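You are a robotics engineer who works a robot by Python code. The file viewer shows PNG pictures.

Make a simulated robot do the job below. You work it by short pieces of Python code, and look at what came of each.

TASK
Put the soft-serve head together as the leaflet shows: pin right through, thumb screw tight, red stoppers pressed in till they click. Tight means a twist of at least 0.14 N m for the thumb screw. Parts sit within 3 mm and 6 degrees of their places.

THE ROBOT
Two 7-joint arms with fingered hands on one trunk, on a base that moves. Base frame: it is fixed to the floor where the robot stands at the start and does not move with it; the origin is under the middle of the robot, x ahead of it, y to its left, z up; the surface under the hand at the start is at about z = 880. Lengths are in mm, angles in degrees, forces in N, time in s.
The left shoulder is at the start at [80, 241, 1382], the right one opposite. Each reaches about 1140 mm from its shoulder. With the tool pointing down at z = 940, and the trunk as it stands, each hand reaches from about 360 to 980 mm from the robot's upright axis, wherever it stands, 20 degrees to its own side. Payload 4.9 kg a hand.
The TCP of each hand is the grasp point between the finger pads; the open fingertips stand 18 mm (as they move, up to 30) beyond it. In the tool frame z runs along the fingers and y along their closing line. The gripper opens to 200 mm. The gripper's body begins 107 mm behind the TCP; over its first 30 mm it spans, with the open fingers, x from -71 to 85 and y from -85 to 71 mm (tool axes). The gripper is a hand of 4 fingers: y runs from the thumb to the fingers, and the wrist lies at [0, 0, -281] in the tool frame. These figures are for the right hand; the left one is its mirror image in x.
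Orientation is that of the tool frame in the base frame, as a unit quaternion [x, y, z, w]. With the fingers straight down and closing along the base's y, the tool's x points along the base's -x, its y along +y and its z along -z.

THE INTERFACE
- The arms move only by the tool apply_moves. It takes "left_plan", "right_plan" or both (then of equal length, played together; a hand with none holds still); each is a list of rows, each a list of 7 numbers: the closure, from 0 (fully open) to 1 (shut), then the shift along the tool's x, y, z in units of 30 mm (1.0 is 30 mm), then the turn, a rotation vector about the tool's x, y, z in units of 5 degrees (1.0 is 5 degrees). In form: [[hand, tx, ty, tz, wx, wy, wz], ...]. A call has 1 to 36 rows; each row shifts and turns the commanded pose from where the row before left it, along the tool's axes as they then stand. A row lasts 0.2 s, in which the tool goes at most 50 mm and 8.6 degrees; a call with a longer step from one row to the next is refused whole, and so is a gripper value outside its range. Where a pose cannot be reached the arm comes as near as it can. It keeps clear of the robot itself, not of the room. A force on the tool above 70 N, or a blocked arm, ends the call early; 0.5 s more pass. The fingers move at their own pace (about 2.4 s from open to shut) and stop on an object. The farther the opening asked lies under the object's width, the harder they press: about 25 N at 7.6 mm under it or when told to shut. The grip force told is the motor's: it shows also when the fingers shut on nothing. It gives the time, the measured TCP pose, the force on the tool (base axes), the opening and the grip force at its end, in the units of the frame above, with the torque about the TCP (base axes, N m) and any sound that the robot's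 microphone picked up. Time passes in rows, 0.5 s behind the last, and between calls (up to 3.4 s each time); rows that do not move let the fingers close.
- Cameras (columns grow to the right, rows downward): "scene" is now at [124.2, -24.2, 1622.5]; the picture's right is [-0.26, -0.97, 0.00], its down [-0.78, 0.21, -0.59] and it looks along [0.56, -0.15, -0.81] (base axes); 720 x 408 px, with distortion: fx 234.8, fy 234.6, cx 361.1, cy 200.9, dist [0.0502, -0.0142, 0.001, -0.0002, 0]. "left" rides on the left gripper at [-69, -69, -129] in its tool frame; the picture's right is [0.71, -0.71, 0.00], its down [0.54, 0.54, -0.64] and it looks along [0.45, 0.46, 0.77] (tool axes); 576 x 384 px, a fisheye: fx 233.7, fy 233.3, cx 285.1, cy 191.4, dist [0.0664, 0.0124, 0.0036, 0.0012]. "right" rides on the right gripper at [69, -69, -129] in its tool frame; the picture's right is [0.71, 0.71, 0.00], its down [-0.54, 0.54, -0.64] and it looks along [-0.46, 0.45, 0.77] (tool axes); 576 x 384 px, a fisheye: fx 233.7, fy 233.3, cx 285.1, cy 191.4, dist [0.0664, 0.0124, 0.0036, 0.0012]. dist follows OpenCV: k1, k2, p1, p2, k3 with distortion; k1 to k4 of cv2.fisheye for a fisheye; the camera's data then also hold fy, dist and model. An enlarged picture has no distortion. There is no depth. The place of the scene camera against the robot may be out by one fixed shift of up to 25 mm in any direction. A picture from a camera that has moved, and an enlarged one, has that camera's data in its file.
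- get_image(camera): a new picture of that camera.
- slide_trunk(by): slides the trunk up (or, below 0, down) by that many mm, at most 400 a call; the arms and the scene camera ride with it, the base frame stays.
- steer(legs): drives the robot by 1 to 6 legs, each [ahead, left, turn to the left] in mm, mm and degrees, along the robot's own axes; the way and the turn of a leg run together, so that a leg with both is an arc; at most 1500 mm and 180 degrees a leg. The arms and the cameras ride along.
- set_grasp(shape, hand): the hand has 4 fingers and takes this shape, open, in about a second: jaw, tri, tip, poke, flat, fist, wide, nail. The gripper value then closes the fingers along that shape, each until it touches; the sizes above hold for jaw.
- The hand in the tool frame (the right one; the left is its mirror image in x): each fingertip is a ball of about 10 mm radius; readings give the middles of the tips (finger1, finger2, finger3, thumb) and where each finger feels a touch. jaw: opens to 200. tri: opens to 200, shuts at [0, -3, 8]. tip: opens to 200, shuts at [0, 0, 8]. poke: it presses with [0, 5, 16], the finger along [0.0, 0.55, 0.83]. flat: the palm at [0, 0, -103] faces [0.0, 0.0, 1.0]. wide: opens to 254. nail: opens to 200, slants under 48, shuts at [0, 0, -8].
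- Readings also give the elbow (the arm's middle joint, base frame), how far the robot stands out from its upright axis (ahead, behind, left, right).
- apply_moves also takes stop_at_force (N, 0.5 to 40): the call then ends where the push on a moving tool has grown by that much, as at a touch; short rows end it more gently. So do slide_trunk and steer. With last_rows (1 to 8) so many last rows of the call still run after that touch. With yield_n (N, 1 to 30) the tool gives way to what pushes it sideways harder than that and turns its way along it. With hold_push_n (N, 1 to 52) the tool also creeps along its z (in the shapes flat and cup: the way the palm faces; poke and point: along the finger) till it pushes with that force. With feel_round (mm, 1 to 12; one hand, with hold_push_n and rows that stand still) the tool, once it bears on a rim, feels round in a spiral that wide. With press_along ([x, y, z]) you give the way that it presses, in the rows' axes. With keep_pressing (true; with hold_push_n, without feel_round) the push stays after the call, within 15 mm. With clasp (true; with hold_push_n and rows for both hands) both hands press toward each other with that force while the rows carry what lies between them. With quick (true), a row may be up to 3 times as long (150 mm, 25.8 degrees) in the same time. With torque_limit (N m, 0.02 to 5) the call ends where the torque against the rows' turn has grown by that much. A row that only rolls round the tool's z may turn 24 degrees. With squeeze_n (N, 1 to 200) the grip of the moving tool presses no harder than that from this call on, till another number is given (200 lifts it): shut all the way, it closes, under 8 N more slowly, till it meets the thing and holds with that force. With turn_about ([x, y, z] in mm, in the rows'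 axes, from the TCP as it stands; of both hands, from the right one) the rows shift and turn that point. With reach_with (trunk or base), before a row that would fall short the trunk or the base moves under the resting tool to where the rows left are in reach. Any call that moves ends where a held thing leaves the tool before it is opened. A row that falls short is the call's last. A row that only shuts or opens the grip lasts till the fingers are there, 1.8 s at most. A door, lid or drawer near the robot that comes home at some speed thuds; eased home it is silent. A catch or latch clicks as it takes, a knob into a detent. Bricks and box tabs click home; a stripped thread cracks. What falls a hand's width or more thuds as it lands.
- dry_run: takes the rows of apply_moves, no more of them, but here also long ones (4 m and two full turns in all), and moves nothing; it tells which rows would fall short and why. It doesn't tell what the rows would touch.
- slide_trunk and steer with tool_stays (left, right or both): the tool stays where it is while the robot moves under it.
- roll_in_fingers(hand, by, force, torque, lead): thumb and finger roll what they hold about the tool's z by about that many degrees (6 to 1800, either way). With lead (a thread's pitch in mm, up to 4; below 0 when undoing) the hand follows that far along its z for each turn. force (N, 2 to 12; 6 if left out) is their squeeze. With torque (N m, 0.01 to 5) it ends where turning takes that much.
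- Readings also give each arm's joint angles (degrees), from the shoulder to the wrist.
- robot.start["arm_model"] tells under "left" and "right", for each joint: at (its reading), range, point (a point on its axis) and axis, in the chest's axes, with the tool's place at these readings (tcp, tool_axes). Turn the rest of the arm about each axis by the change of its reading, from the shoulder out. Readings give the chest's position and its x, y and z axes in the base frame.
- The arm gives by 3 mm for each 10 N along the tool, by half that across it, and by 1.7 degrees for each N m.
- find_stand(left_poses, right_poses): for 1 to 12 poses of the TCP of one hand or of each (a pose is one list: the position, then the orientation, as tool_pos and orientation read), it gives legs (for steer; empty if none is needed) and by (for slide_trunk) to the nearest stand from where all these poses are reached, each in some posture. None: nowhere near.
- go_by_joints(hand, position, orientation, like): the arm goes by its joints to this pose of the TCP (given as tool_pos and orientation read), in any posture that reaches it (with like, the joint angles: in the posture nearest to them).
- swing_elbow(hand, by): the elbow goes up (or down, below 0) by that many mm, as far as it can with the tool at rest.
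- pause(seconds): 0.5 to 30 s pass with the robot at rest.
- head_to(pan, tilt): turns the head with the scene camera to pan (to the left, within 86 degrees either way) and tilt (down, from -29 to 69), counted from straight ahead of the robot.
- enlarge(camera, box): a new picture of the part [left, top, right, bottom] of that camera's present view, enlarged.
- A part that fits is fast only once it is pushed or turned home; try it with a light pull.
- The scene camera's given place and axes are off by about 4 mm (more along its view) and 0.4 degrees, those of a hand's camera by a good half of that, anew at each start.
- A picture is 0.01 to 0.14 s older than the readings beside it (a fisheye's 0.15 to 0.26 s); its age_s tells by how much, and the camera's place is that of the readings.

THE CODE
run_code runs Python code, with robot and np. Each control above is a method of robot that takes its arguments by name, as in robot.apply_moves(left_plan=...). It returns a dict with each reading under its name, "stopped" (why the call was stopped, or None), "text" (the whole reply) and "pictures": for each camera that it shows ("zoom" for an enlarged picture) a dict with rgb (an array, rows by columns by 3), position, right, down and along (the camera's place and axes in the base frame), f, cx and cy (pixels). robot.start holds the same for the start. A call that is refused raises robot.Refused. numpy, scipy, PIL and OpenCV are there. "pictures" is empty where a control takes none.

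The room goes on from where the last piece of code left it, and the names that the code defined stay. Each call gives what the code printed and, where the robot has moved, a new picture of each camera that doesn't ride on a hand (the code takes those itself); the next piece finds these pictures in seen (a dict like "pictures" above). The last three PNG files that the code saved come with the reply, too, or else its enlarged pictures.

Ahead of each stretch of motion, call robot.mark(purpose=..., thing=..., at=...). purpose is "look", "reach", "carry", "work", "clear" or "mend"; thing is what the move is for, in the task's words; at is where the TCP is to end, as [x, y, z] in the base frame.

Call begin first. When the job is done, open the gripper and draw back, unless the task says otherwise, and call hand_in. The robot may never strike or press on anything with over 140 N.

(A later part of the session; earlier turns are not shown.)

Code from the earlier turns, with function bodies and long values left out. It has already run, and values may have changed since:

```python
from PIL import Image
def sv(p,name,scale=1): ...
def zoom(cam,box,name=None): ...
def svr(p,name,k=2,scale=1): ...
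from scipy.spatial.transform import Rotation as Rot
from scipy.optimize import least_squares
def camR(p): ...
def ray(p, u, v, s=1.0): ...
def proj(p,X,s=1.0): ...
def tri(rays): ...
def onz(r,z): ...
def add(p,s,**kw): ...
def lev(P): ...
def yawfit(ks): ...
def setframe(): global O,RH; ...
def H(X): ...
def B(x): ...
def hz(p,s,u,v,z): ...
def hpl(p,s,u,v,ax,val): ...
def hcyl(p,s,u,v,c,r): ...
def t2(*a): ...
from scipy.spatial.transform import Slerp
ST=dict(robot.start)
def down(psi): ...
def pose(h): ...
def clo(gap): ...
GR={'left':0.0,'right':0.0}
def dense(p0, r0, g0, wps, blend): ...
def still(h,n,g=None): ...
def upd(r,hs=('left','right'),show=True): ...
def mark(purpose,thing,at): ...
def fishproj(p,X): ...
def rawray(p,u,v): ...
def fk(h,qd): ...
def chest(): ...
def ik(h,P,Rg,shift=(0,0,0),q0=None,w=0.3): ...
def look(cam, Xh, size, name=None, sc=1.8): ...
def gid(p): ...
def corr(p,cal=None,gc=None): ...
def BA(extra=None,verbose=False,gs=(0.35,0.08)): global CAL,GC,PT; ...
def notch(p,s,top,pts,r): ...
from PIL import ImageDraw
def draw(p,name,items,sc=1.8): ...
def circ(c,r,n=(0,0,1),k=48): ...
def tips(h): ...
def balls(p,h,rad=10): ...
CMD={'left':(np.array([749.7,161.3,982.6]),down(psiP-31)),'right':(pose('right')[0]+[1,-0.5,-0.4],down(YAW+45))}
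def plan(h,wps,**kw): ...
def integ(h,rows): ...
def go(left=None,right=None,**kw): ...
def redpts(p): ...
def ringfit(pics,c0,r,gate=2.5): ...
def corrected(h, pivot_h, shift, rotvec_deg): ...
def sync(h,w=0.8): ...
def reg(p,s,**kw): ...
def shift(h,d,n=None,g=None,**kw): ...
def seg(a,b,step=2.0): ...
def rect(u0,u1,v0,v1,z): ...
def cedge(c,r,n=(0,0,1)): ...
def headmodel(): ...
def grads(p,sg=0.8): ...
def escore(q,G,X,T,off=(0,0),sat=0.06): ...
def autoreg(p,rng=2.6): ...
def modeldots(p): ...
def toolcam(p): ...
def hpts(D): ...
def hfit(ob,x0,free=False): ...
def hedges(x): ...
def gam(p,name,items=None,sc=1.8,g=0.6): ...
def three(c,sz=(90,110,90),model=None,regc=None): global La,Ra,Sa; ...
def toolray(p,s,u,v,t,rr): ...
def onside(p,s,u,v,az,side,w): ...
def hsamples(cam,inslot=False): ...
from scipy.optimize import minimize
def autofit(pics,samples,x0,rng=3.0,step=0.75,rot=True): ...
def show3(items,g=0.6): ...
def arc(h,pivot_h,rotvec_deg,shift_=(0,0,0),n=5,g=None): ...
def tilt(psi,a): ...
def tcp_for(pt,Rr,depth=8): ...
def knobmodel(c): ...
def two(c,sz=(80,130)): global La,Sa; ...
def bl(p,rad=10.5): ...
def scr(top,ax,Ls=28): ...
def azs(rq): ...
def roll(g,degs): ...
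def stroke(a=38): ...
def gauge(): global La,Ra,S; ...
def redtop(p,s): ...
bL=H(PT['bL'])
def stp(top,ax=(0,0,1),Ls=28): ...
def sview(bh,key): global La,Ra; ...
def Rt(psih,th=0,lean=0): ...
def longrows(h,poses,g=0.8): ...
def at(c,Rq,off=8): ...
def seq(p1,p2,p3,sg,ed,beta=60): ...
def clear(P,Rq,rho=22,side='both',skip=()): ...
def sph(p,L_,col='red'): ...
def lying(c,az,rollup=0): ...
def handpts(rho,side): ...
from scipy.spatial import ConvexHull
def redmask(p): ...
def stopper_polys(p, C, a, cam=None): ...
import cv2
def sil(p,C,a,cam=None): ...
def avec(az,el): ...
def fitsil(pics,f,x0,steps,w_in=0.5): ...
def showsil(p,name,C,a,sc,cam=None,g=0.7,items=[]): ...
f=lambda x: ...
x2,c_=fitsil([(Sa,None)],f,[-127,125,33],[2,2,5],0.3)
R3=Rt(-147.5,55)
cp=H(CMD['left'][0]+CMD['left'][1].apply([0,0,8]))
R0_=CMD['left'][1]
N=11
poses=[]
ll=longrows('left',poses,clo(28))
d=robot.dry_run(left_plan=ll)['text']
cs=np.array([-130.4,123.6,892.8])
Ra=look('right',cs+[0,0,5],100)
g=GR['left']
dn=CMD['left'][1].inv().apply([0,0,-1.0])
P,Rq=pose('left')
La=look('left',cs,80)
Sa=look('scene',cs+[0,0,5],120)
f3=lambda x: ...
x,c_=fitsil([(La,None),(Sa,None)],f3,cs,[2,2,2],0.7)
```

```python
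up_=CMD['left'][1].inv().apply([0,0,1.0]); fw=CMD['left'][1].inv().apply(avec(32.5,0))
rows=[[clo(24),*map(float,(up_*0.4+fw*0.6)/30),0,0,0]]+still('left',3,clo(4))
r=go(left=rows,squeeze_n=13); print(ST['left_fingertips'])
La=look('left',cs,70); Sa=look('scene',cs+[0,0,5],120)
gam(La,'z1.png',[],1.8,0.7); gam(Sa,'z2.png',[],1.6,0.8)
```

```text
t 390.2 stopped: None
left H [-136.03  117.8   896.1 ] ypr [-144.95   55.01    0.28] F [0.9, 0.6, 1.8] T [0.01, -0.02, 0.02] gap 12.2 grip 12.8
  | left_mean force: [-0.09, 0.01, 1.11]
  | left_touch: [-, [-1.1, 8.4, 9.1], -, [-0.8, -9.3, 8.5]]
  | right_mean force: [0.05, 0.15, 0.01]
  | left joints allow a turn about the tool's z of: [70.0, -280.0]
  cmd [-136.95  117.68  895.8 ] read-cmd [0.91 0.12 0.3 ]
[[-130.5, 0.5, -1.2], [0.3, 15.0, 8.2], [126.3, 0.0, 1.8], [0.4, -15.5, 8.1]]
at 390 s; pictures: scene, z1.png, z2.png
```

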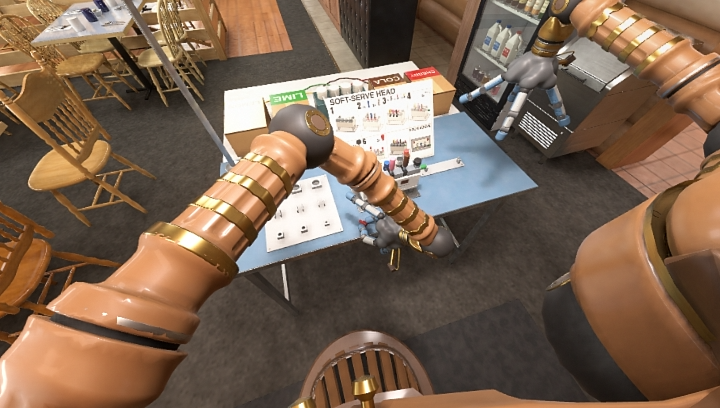

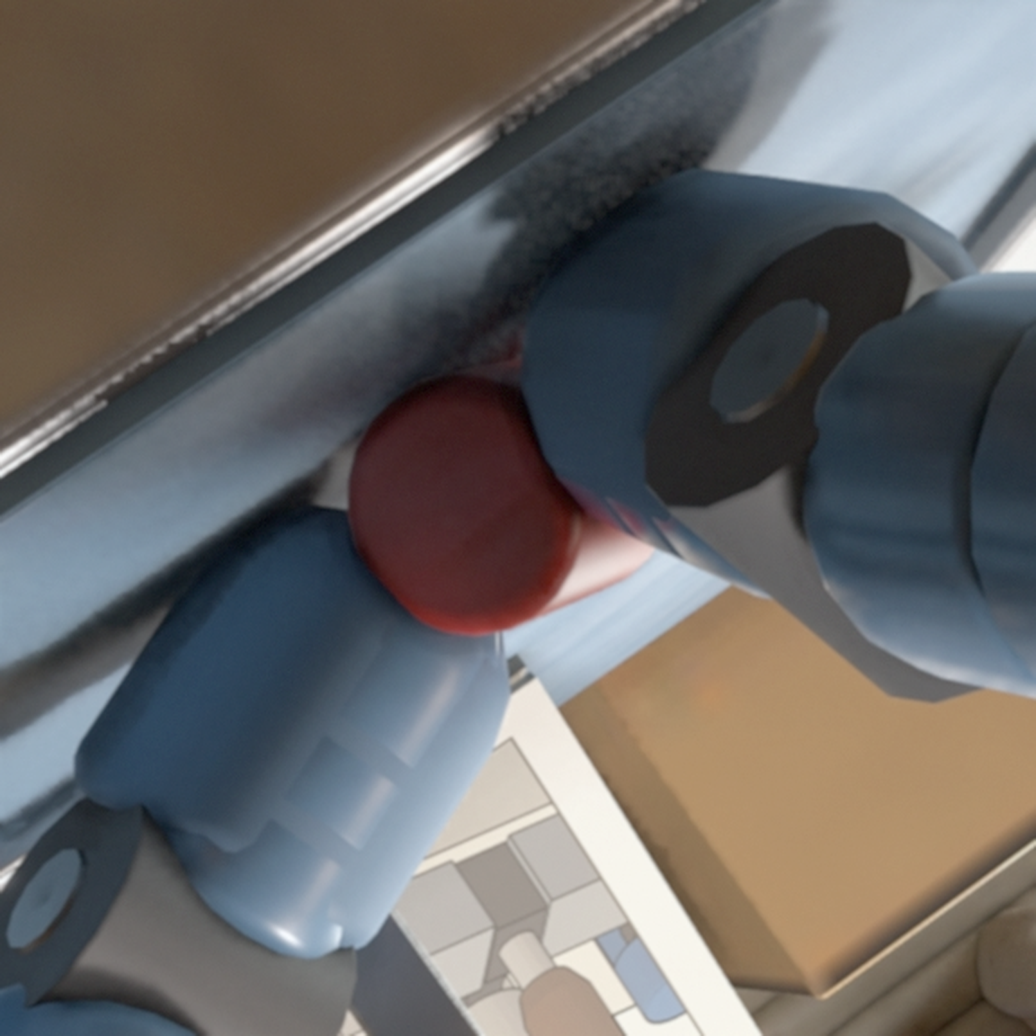

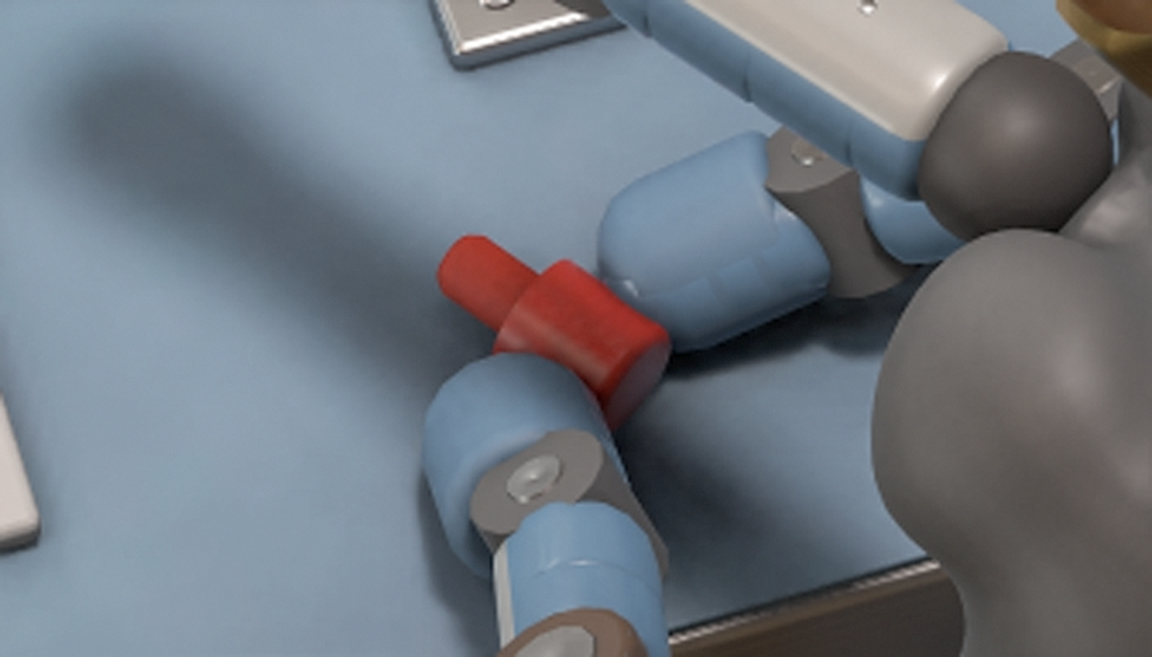

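```python
R4=Rt(-72,-35); fin=np.array([bL[0],bL[1],1028.5])
print(clear(*at(fin,R4),rho=16)[:5], clear(*at(fin,R4),rho=26)[:5])
cp=H(CMD['left'][0]+CMD['left'][1].apply([0,0,8]))
W=[at(cp+[-2,3,30],R3),at([-135,150,1000],Rt(-140,35)),at([-80,165,1085],Rt(-110,0)),at([20,110,1085],Rt(-80,-28)),at(fin+[0,0,28],R4)]
ll=plan('left',[(P_,R_,None) for P_,R_ in W],blend=35,vmax=40)
for i in range(1,len(ll)+1):
    P_,R_=integ('left',ll[:i]); print(np.round(H(P_)),clear(P_,R_,rho=16)[:2])
print(len(ll),robot.dry_run(left_plan=ll)['text'][:200])
```

```text
[(3.3, 'boss', 'f2tip'), (3.4, 'boss', 'thtip'), (9.8, 'boss', 'f2'), (11.5, 'boss', 'th'), (15.8, 'pis', 'th')] [(9.5, 'boss', 'f2tip'), (9.5, 'boss', 'thtip'), (10.8, 'pis', 'thtip'), (11.5, 'pis', 'th'), (15.8, 'boss', 'f2')]
[-137.  119.  904.] [(6.6, 'table', 'f2tip'), (6.6, 'table', 'thtip')]
[-138.  122.  923.] [(19.8, 'table', 's-'), (22.7, 'table', 's-tip')]
[-139.  127.  946.] [(17.1, 'table', 's-tip'), (20.5, 'table', 's-')]
[-139.  136.  972.] [(23.3, 'table', 's-tip'), (27.9, 'table', 's-')]
[-138.  144.  997.] [(43.2, 'table', 's-tip'), (51.2, 'table', 's-')]
[-132.  149. 1015.] [(49.6, 'lug', 'f2'), (53.3, 'body', 'f2')]
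[-124.  152. 1028.] [(44.1, 'lug', 'f2'), (50.9, 'yel', 'f2')]
[-115.  154. 1041.] [(44.5, 'lug', 'f2'), (47.3, 'yel', 'f2')]
[-106.  157. 1054.] [(49.3, 'lug', 'f2'), (51.0, 'yel', 'f2')]
[ -98.  160. 1067.] [(55.3, 'lug', 'f2'), (56.8, 'lug', 'f2tip')]
[ -89.  162. 1080.] [(63.5, 'lug', 'f2tip'), (64.4, 'lug', 'f2')]
[ -78.  162. 1090.] [(57.2, 'yel', 's-'), (58.7, 'yel', 's-tip')]
[ -63.  156. 1093.] [(35.8, 'yel', 's-tip'), (36.7, 'yel', 's-')]
[ -47.  148. 1093.] [(18.3, 'yel', 's-tip'), (21.7, 'yel', 's-')]
[ -30.  139. 1093.] [(19.3, 'yel', 's-tip'), (21.4, 'pink', 's-tip')]
[ -13.  131. 1092.] [(32.5, 'pink', 's-tip'), (37.0, 'yel', 's-tip')]
[   3.  122. 1092.] [(53.9, 'lug', 'thtip'), (54.1, 'pink', 's-tip')]
[  18.  112. 1088.] [(49.9, 'yel', 'th'), (53.1, 'yel', 'thtip')]
[  26.  103. 1077.] [(41.0, 'pis', 'thtip'), (41.5, 'yel', 'th')]
[  30.   96. 1067.] [(30.5, 'pis', 'thtip'), (33.9, 'pis', 'th')]
[  32.   93. 1063.] [(26.2, 'pis', 'thtip'), (29.0, 'pis', 'th')]
21 every row is in reach
left fingertips at the last pose, as now bent (base frame): [[723.0, -256.0, 1139.0], [701.0, -156.0, 1056.0], [650.0, -61.0, 989.0], [674.0, -167.0, 1057.0]]
at 390 s; pictures: scene
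```

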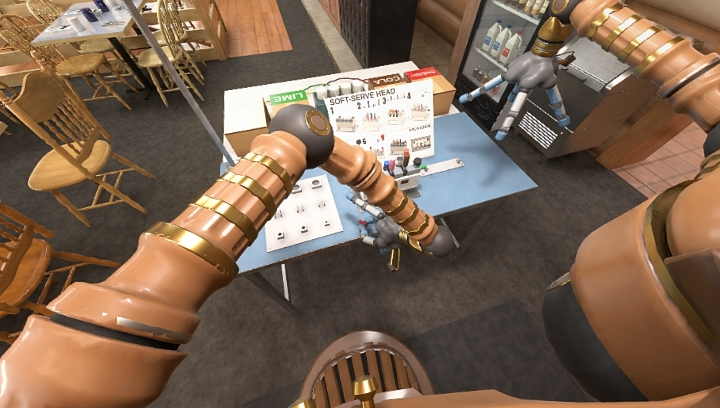

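```python
W=[at(cp+[-2,3,30],R3),at([-135,150,1003],Rt(-140,35)),at([-80,172,1095],Rt(-110,0)),at([20,112,1092],Rt(-80,-28)),at(fin+[0,0,28],R4)]
ll=plan('left',[(P_,R_,None) for P_,R_ in W],blend=35,vmax=40)
d=robot.dry_run(left_plan=ll)['text']; assert d.startswith('every row')
mark('mend','red stopper',at(fin,R4)[0])
r=go(left=ll); print(ST['left_fingertips'])
three([bL[0],bL[1],1036],(90,110,90),regc=[10,70,1015])
```

```text
t 394.9 stopped: None
left H [  31.83   95.69 1060.8 ] ypr [-69.59 -35.13   0.03] F [1.0, 0.1, -0.5] T [0.01, 0.01, -0.02] gap 12.2 grip 13.2
  | left_touch: [-, [-0.7, 8.8, 9.1], -, [-1.3, -8.9, 9.1]]
  | left joints allow a turn about the tool's z of: [90.0, -280.0]
  cmd [  31.53   92.63 1063.05] read-cmd [ 0.29  3.06 -2.25]
[[-128.7, 0.1, 0.5], [0.2, 14.8, 7.1], [128.8, -0.5, -0.6], [0.4, -15.5, 8.1]]
[array([0.45, 1.6 ]), array([0.  , 0.25]), array([-1.65,  0.05])] [True, True, True]
at 395 s; pictures: scene, z1.png, z2.png, z3.png
```

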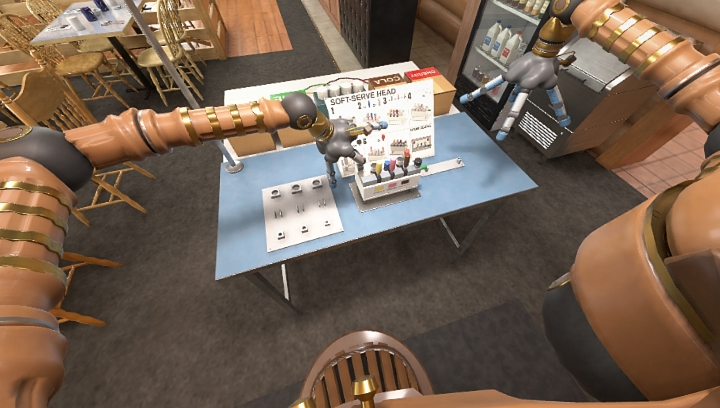

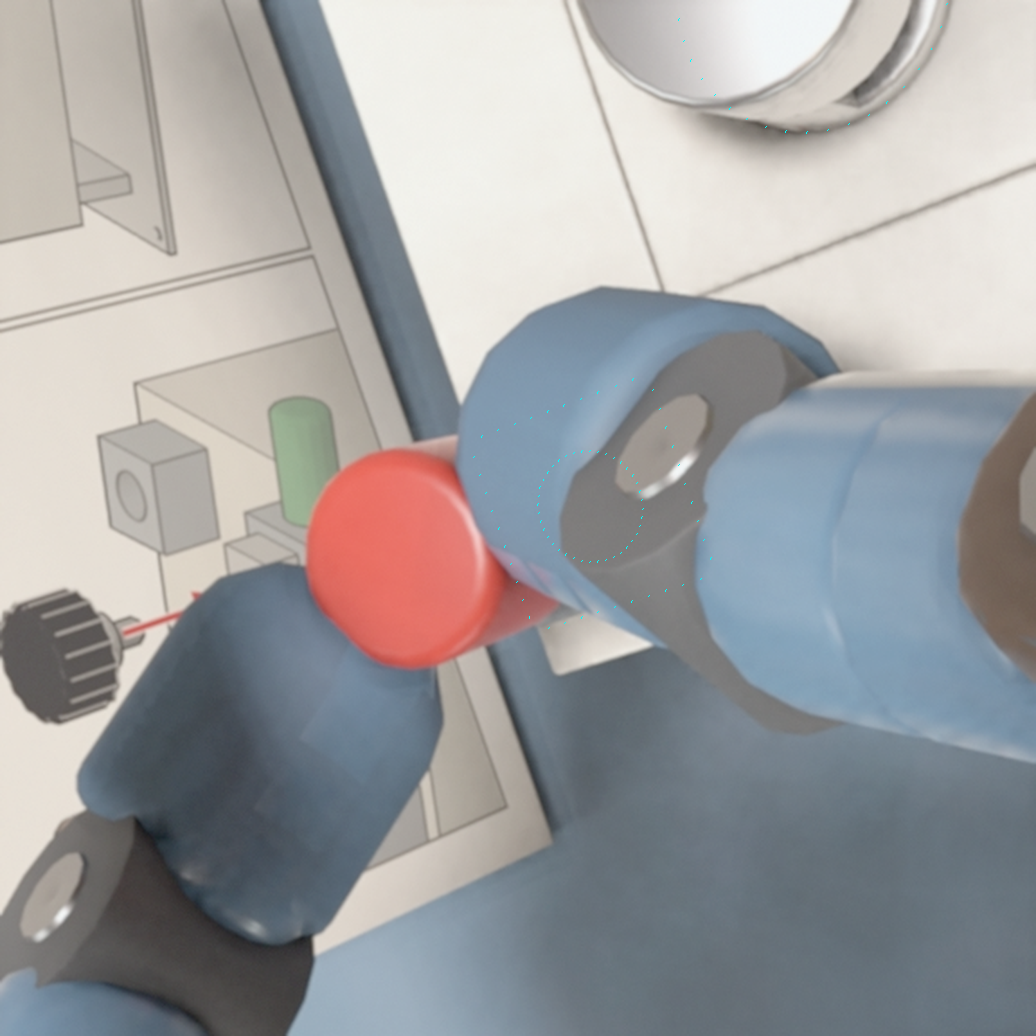

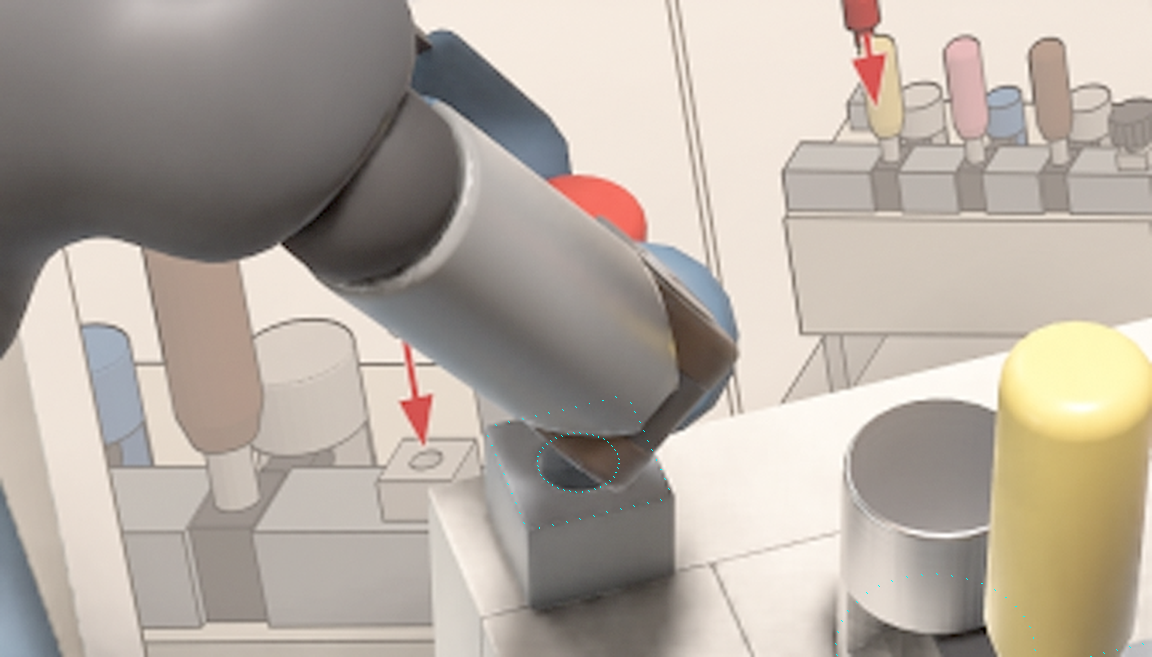

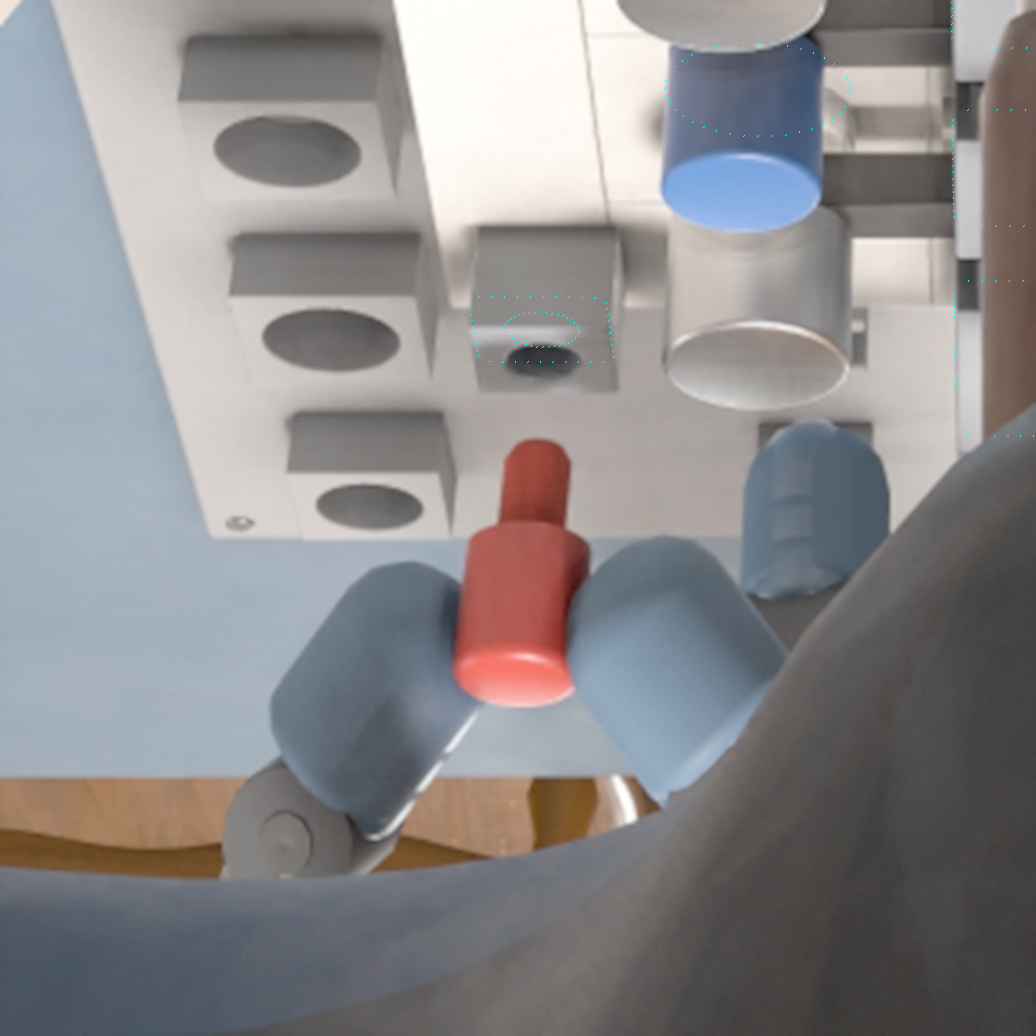

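```python
reg(Ra,1.8,bL=(543,360))
def outline_res(p,s,pts,C,a):
    polys=[np.float32(q*s) for q in stopper_polys(p,C,a)]
    return [max(cv2.pointPolygonTest(q,(float(u),float(v)),True) for q in polys) for u,v in pts]
def f5(x):
    a=np.array([x[3]*np.pi/180,x[4]*np.pi/180,-1]); return B(x[:3]),RH@(a/np.linalg.norm(a))
OB=[(La,1.8,[(307,552),(338,474),(400,449),(452,437),(550,613),(482,647),(410,667)],12.),
    (Ra,1.8,[(538,440),(504,470),(570,470),(499,518),(566,518),(467,548),(590,550),(454,672),(516,705),(490,528),(575,531)],7.),
    (Sa,1.6,[(585,175),(646,222),(625,187)],7.5)]
def res(x): return np.concatenate([np.array(outline_res(p,s,pts,*f5(x)))/k for p,s,pts,k in OB]+[x[3:]/12])
o=least_squares(res,[33,90,1052,0.1,0.1],diff_step=None,x_scale=1,method='trf',jac=lambda x:np.array([(res(x+e*0.1)-res(x-e*0.1))/0.2 for e in np.eye(5)]).T); x=o.x
print(x,np.round(o.fun,2)); C,a=f5(x); print('tip',H(C+a*22.4),'top',H(C-a*8.7)); P,Rq=pose('left'); print('pinch',H(P+Rq.apply([0,0,8])))
for p,n,s in((La,'z1.png',1.8),(Sa,'z2.png',1.6),(Ra,'z3.png',1.8)): showsil(p,n,C,a,s,items=modeldots(p))
```

```text
reg right [ 0.46 -0.78  0.35 -0.29 -0.08  0.02] [0.2]
[  32.55   87.49 1053.06   -0.53    0.67] [ 0.12 -0.14 -0.04 -0.11 -0.1   0.05  0.33 -0.13  0.16  0.14  0.14  0.11 -0.01  0.12 -0.24 -0.31  0.1  -0.32 -0.07  0.47  0.02 -0.04  0.06]
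tip [  32.34   87.75 1030.66] top [  32.63   87.39 1061.76]
pinch [  33.27   91.32 1054.26]
at 395 s; pictures: z1.png, z2.png, z3.png
```

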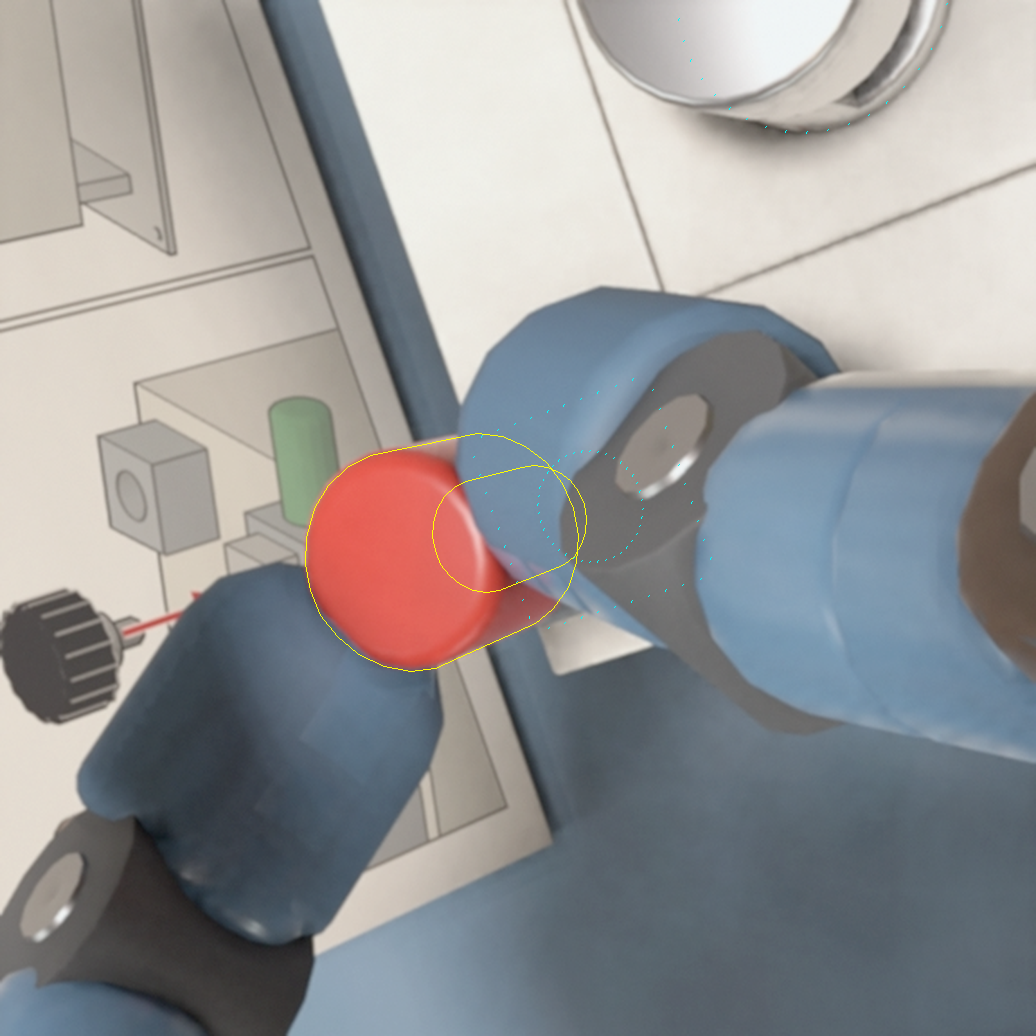

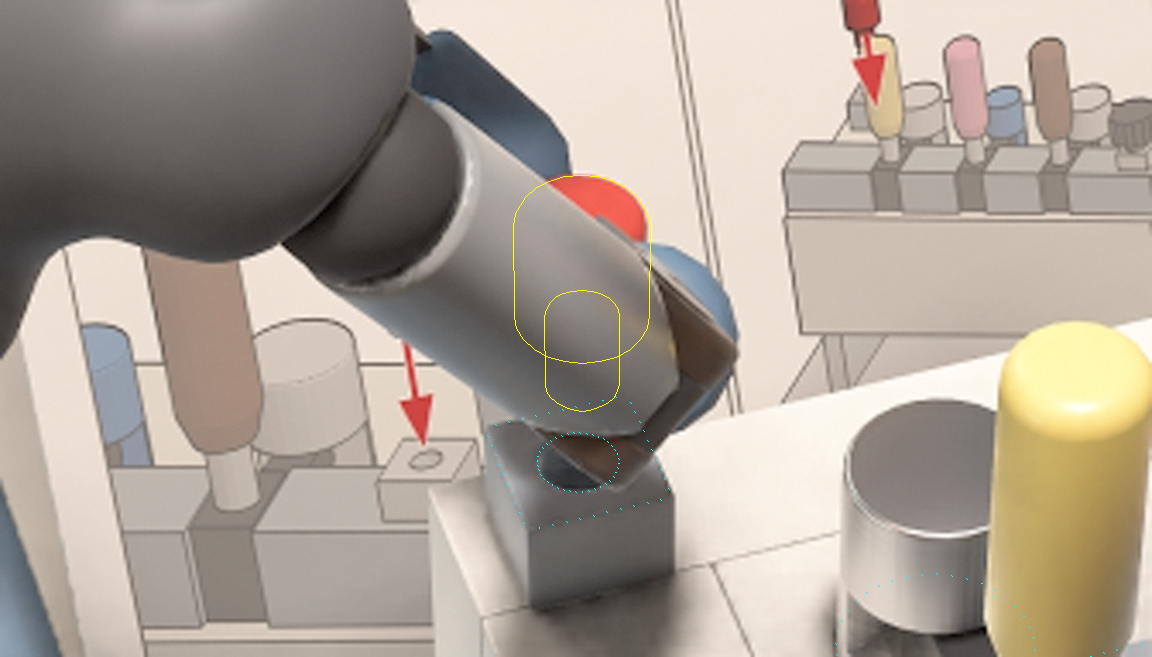

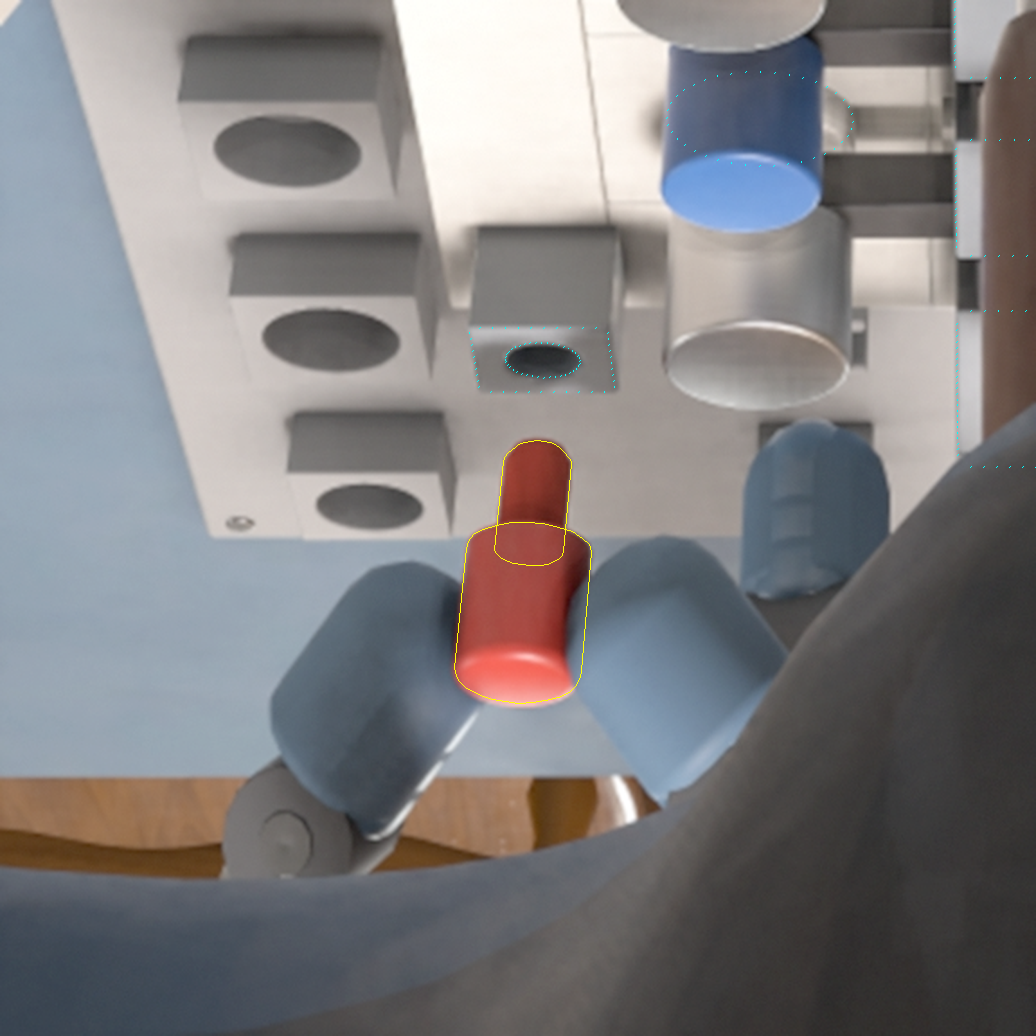

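```python
g=GR['left']; dn=CMD['left'][1].inv().apply([0,0,-1.0])
rows=shift('left',[0.5,0.4,-4],n=1)+[[g,*map(float,dn*d/30),0,0,0] for d in (4,3,2,2,2,2.5,2.5,2,1.5,1.5,1.2,1.2,1.0)]
mark('mend','red stopper',pose('left')[0]+RH@np.array([0.5,0.4,-27.5]))
r=go(left=rows,stop_at_force=7); print(ST['left_fingertips'])
sview(bL,'bL')
```

```text
t 398.6 stopped: stopped in row 14 (left hand): the force on the tool changed by as much as was asked; the commanded pose now lies on the row's line, as far along as the tool got
left H [  30.79   97.23 1035.2 ] ypr [-69.78 -35.14   0.09] F [-1.3, 0.2, 0.9] T [0.01, 0.04, 0.01] gap 12.0 grip 12.9
  | left_touch: [-, [-2.9, 7.5, 8.7], -, [-1.5, -8.8, 7.9]]
  | left joints allow a turn about the tool's z of: [90.0, -280.0]
  | heard: snap
  | stopped in row 14 (left hand): the force on the tool changed by as much as was asked; the commanded pose now lies on the row's line, as far along as the tool got
  resync; planned end [  32.03   93.03 1032.65]
  cmd [  30.79   97.23 1035.2 ] read-cmd [0. 0. 0.]
[[-128.7, 0.1, 0.5], [0.2, 14.8, 7.1], [128.8, -0.5, -0.6], [0.4, -15.5, 8.1]]
at 399 s; pictures: scene, z1.png, z2.png
```

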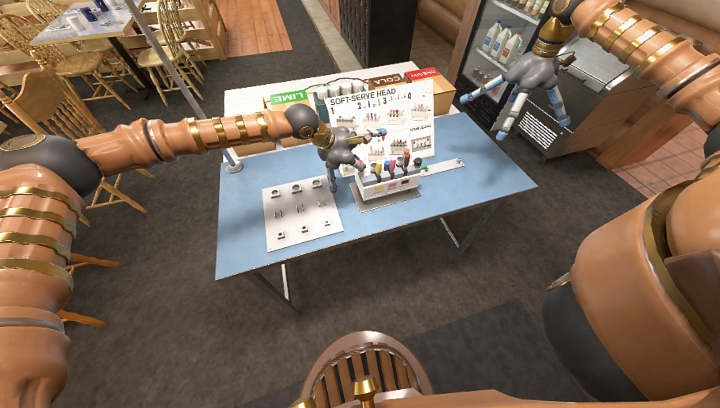

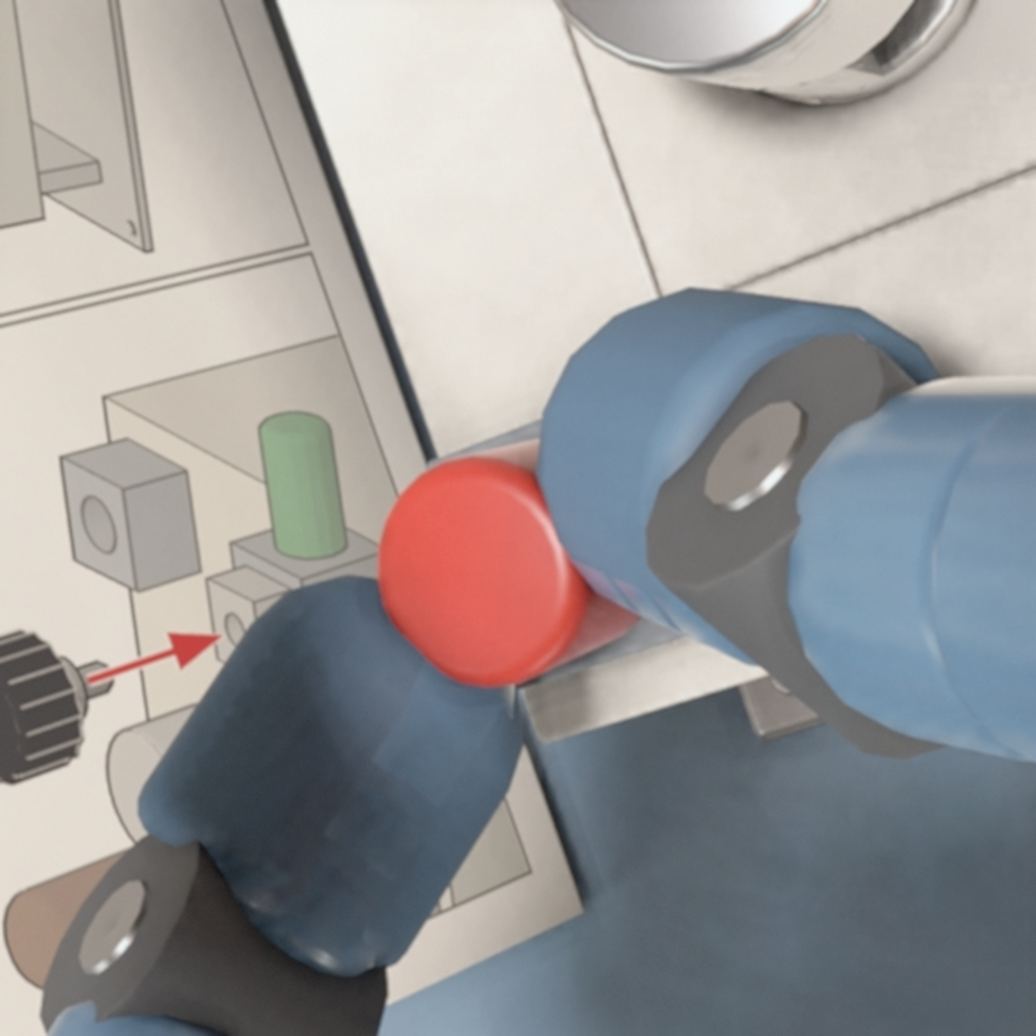

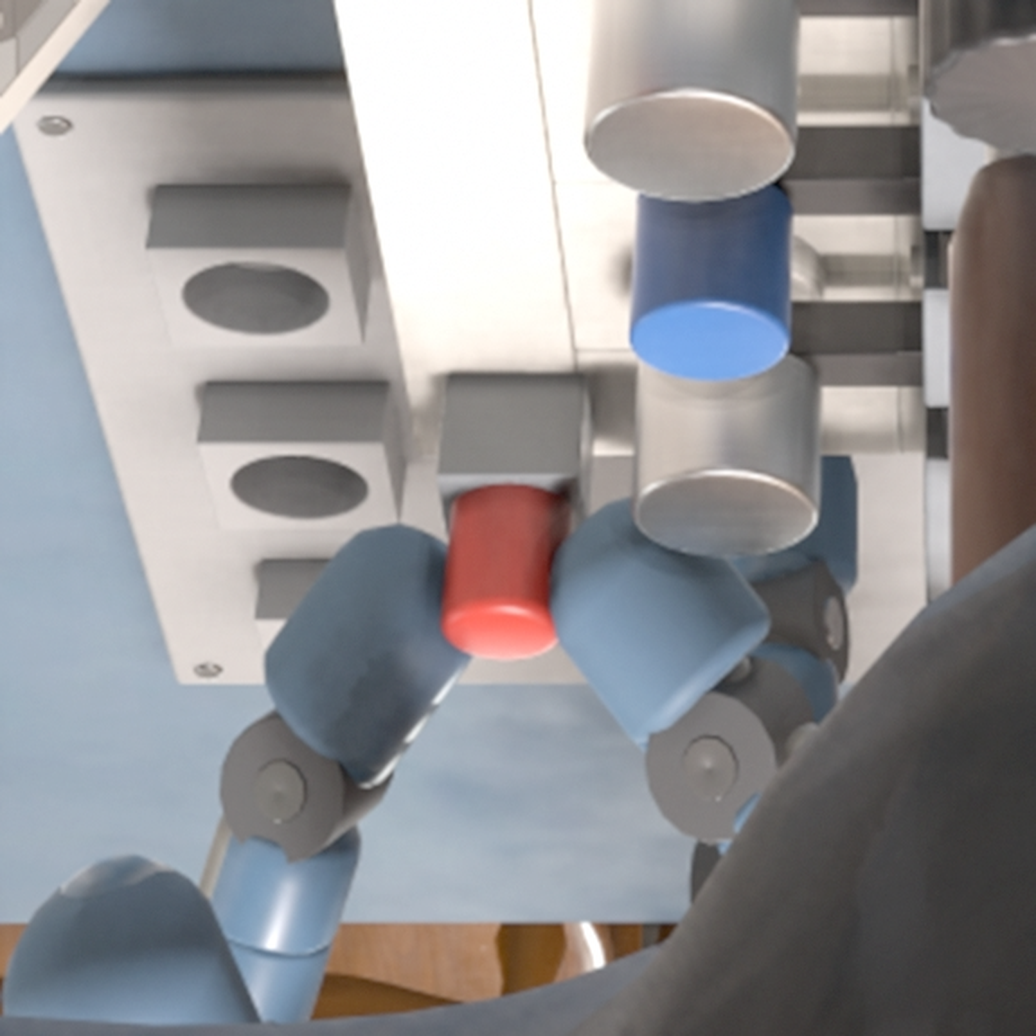

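```python
mark('work','red stopper',pose('left')[0])
r=go(left=shift('left',[0,0,1.8],n=1)+still('left',2))
mark('clear','red stopper',pose('left')[0])
r=go(left=still('left',3,clo(33))); print(ST['left_fingertips'])
sview(bL,'bL')
```

```text
t 399.3 stopped: None
left H [  30.88   97.03 1035.6 ] ypr [-69.75 -35.05   0.02] F [-2.1, 1.6, -2.2] T [0.03, 0.0, -0.03] gap 12.0 grip 13.0
  | left_mean force: [-1.8, 1.2, -1.74]
  | left_touch: [-, [-0.7, 9.7, 8.5], -, [-2.0, -9.5, 8.3]]
  | right_mean force: [-0.47, -0.25, -0.11]
  | left joints allow a turn about the tool's z of: [90.0, -280.0]
  cmd [  30.79   97.23 1037.  ] read-cmd [ 0.09 -0.2  -1.4 ]
t 401.2 stopped: None
left H [  32.23   95.87 1035.6 ] ypr [-69.8  -35.23   0.17] F [0.4, -0.4, 0.9] T [0.01, 0.02, -0.01] gap 33.7 grip 0.0
  | left_mean force: [-0.6, 0.81, -0.63]
  | right_mean force: [0.16, 0.04, -0.11]
  | left joints allow a turn about the tool's z of: [90.0, -280.0]
  cmd [  30.79   97.23 1037.  ] read-cmd [ 1.45 -1.36 -1.4 ]
[[-142.9, 0.0, -11.4], [0.0, 26.3, 8.0], [146.4, -0.1, -12.7], [-0.2, -27.5, 8.2]]
at 401 s; pictures: scene, z1.png, z2.png
```

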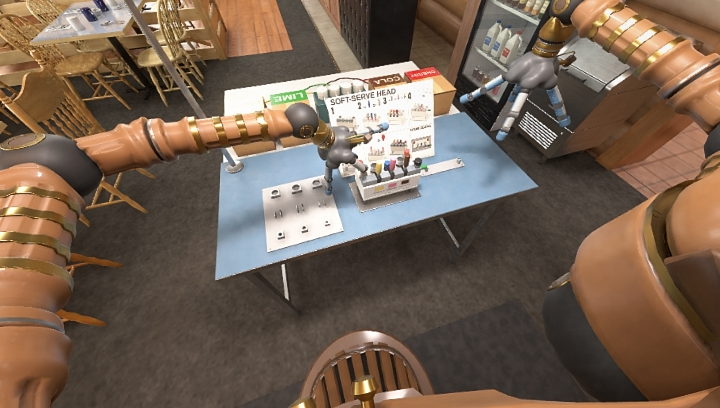

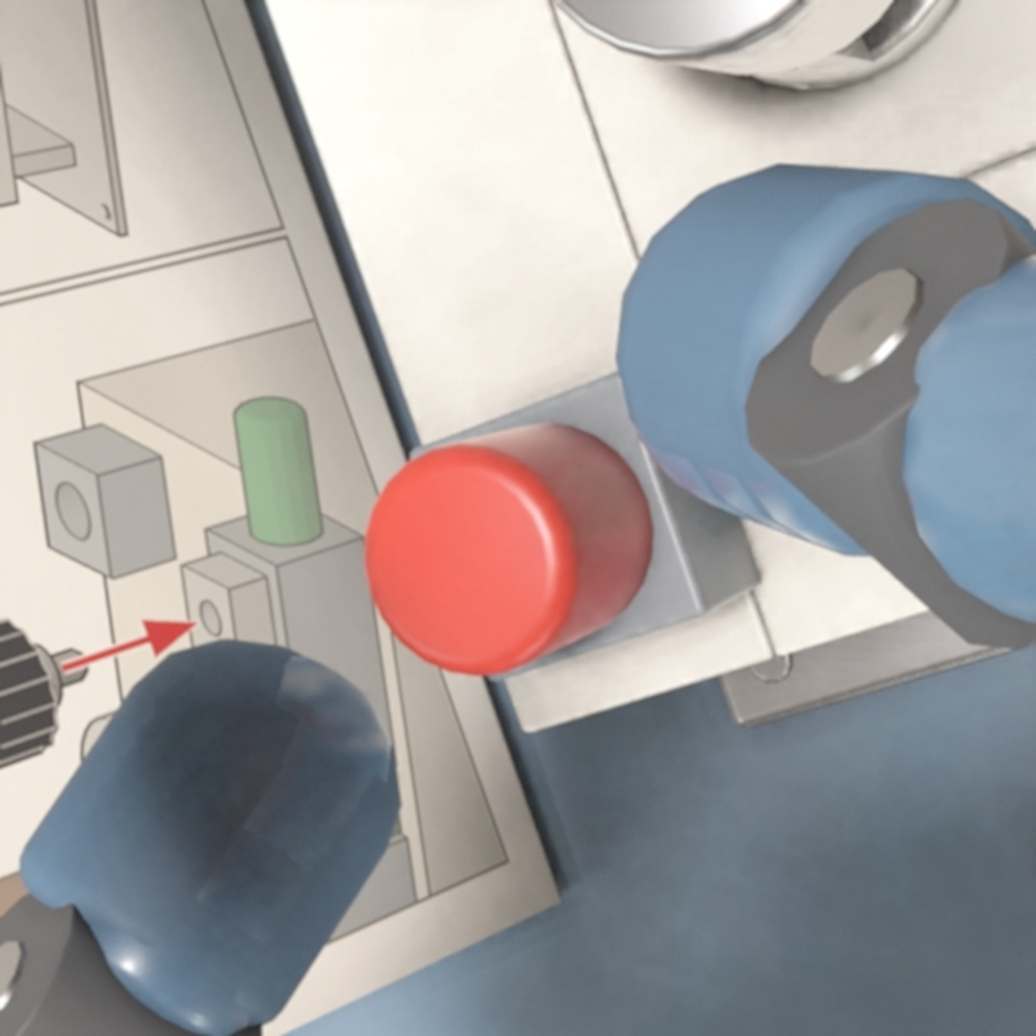

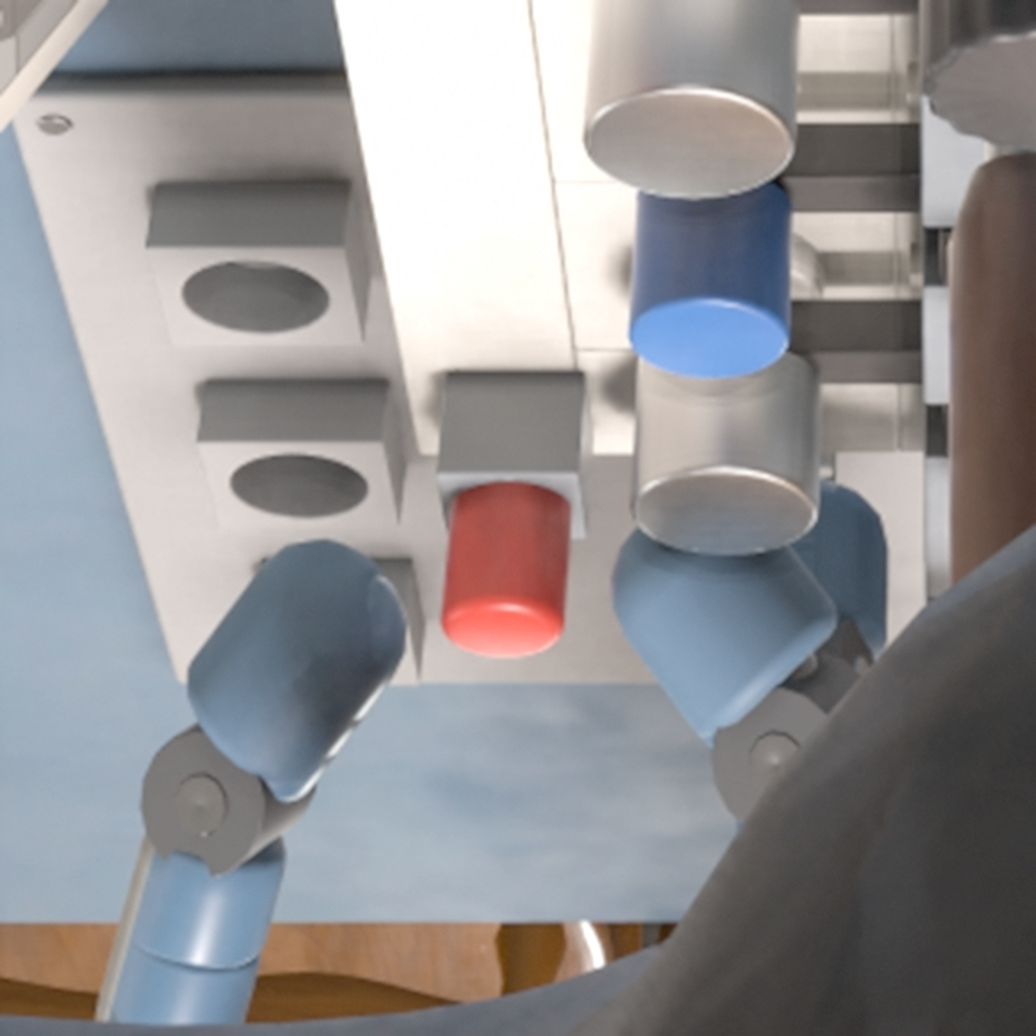

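```python
p0,r0=CMD['left']; E=p0+r0.apply([0,0,-190])
ll=plan('left',[(p0+r0.apply([0,0,-60]),None,clo(33)),(E,None,0.0)],blend=10,n=9)
rho=26.5
for i in range(1,len(ll)+1):
    P_,R_=integ('left',ll[:i]); rho=min(rho+8.5,10+100*(1-ll[i-1][0])); print(np.round(H(P_)),round(rho),clear(P_,R_,rho=rho,side='out')[:1])
d=robot.dry_run(left_plan=ll)['text']; assert d.startswith('every row')
mark('clear','red stopper',E)
r=go(left=ll,squeeze_n=200)
r=robot.pause(seconds=1.5); upd(r)
S=look('scene',[-15,-10,1040],280); print(autoreg(S,3)); gam(S,'z1.png',[],1.6,0.9)
R=look('right',[-10,-30,1035],170); gam(R,'z2.png',[],1.8,0.9)
L=look('left',[-10,0,1030],260); gam(L,'z3.png',[],1.8,0.9)
```

```text
[  30.  101. 1042.] 27 [(14.7, 'boss', 'f2tip')]
[  27.  109. 1055.] 27 [(26.8, 'boss', 'f2tip')]
[  23.  122. 1074.] 27 [(41.4, 'lug', 'thtip')]
[  17.  139. 1100.] 35 [(62.1, 'yel', 'th')]
[  11.  159. 1130.] 44 [(83.5, 'yel', 'thtip')]
[   5.  176. 1156.] 52 [(108.0, 'yel', 'thtip')]
[   1.  189. 1175.] 60 [(127.8, 'yel', 'thtip')]
[  -2.  197. 1187.] 69 [(141.0, 'yel', 'thtip')]
[  -3.  201. 1193.] 78 [(146.9, 'yel', 'thtip')]
t 403.5 stopped: None
left H [  -3.3   200.15 1192.9 ] ypr [-69.8  -35.23   0.17] F [-0.4, -0.6, -0.2] T [0.03, -0.01, 0.02] gap 179.7 grip 0.1
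  | left joints allow a turn about the tool's z of: [90.0, -250.0]
  cmd [  -2.89  200.88 1192.64] read-cmd [-0.41 -0.73  0.26]
t 405.1 stopped: None
left H [  -2.71  199.83 1192.1 ] ypr [-69.8  -35.23   0.17] F [0.0, -0.1, 0.7] T [0.02, 0.03, 0.02] gap 199.7 grip 0.1
right H [ -29.26 -386.78 1151.5 ] ypr [46.92 -0.06 -0.15] F [-1.1, 1.0, 0.3] T [0.02, 0.01, -0.01] gap 198.9 grip 0.0
  | left_mean force: [-0.09, -0.04, 0.06]
  | right_mean force: [-0.06, -0.1, -0.06]
[0.  0.2]
at 405 s; pictures: scene, z1.png, z2.png, z3.png
```

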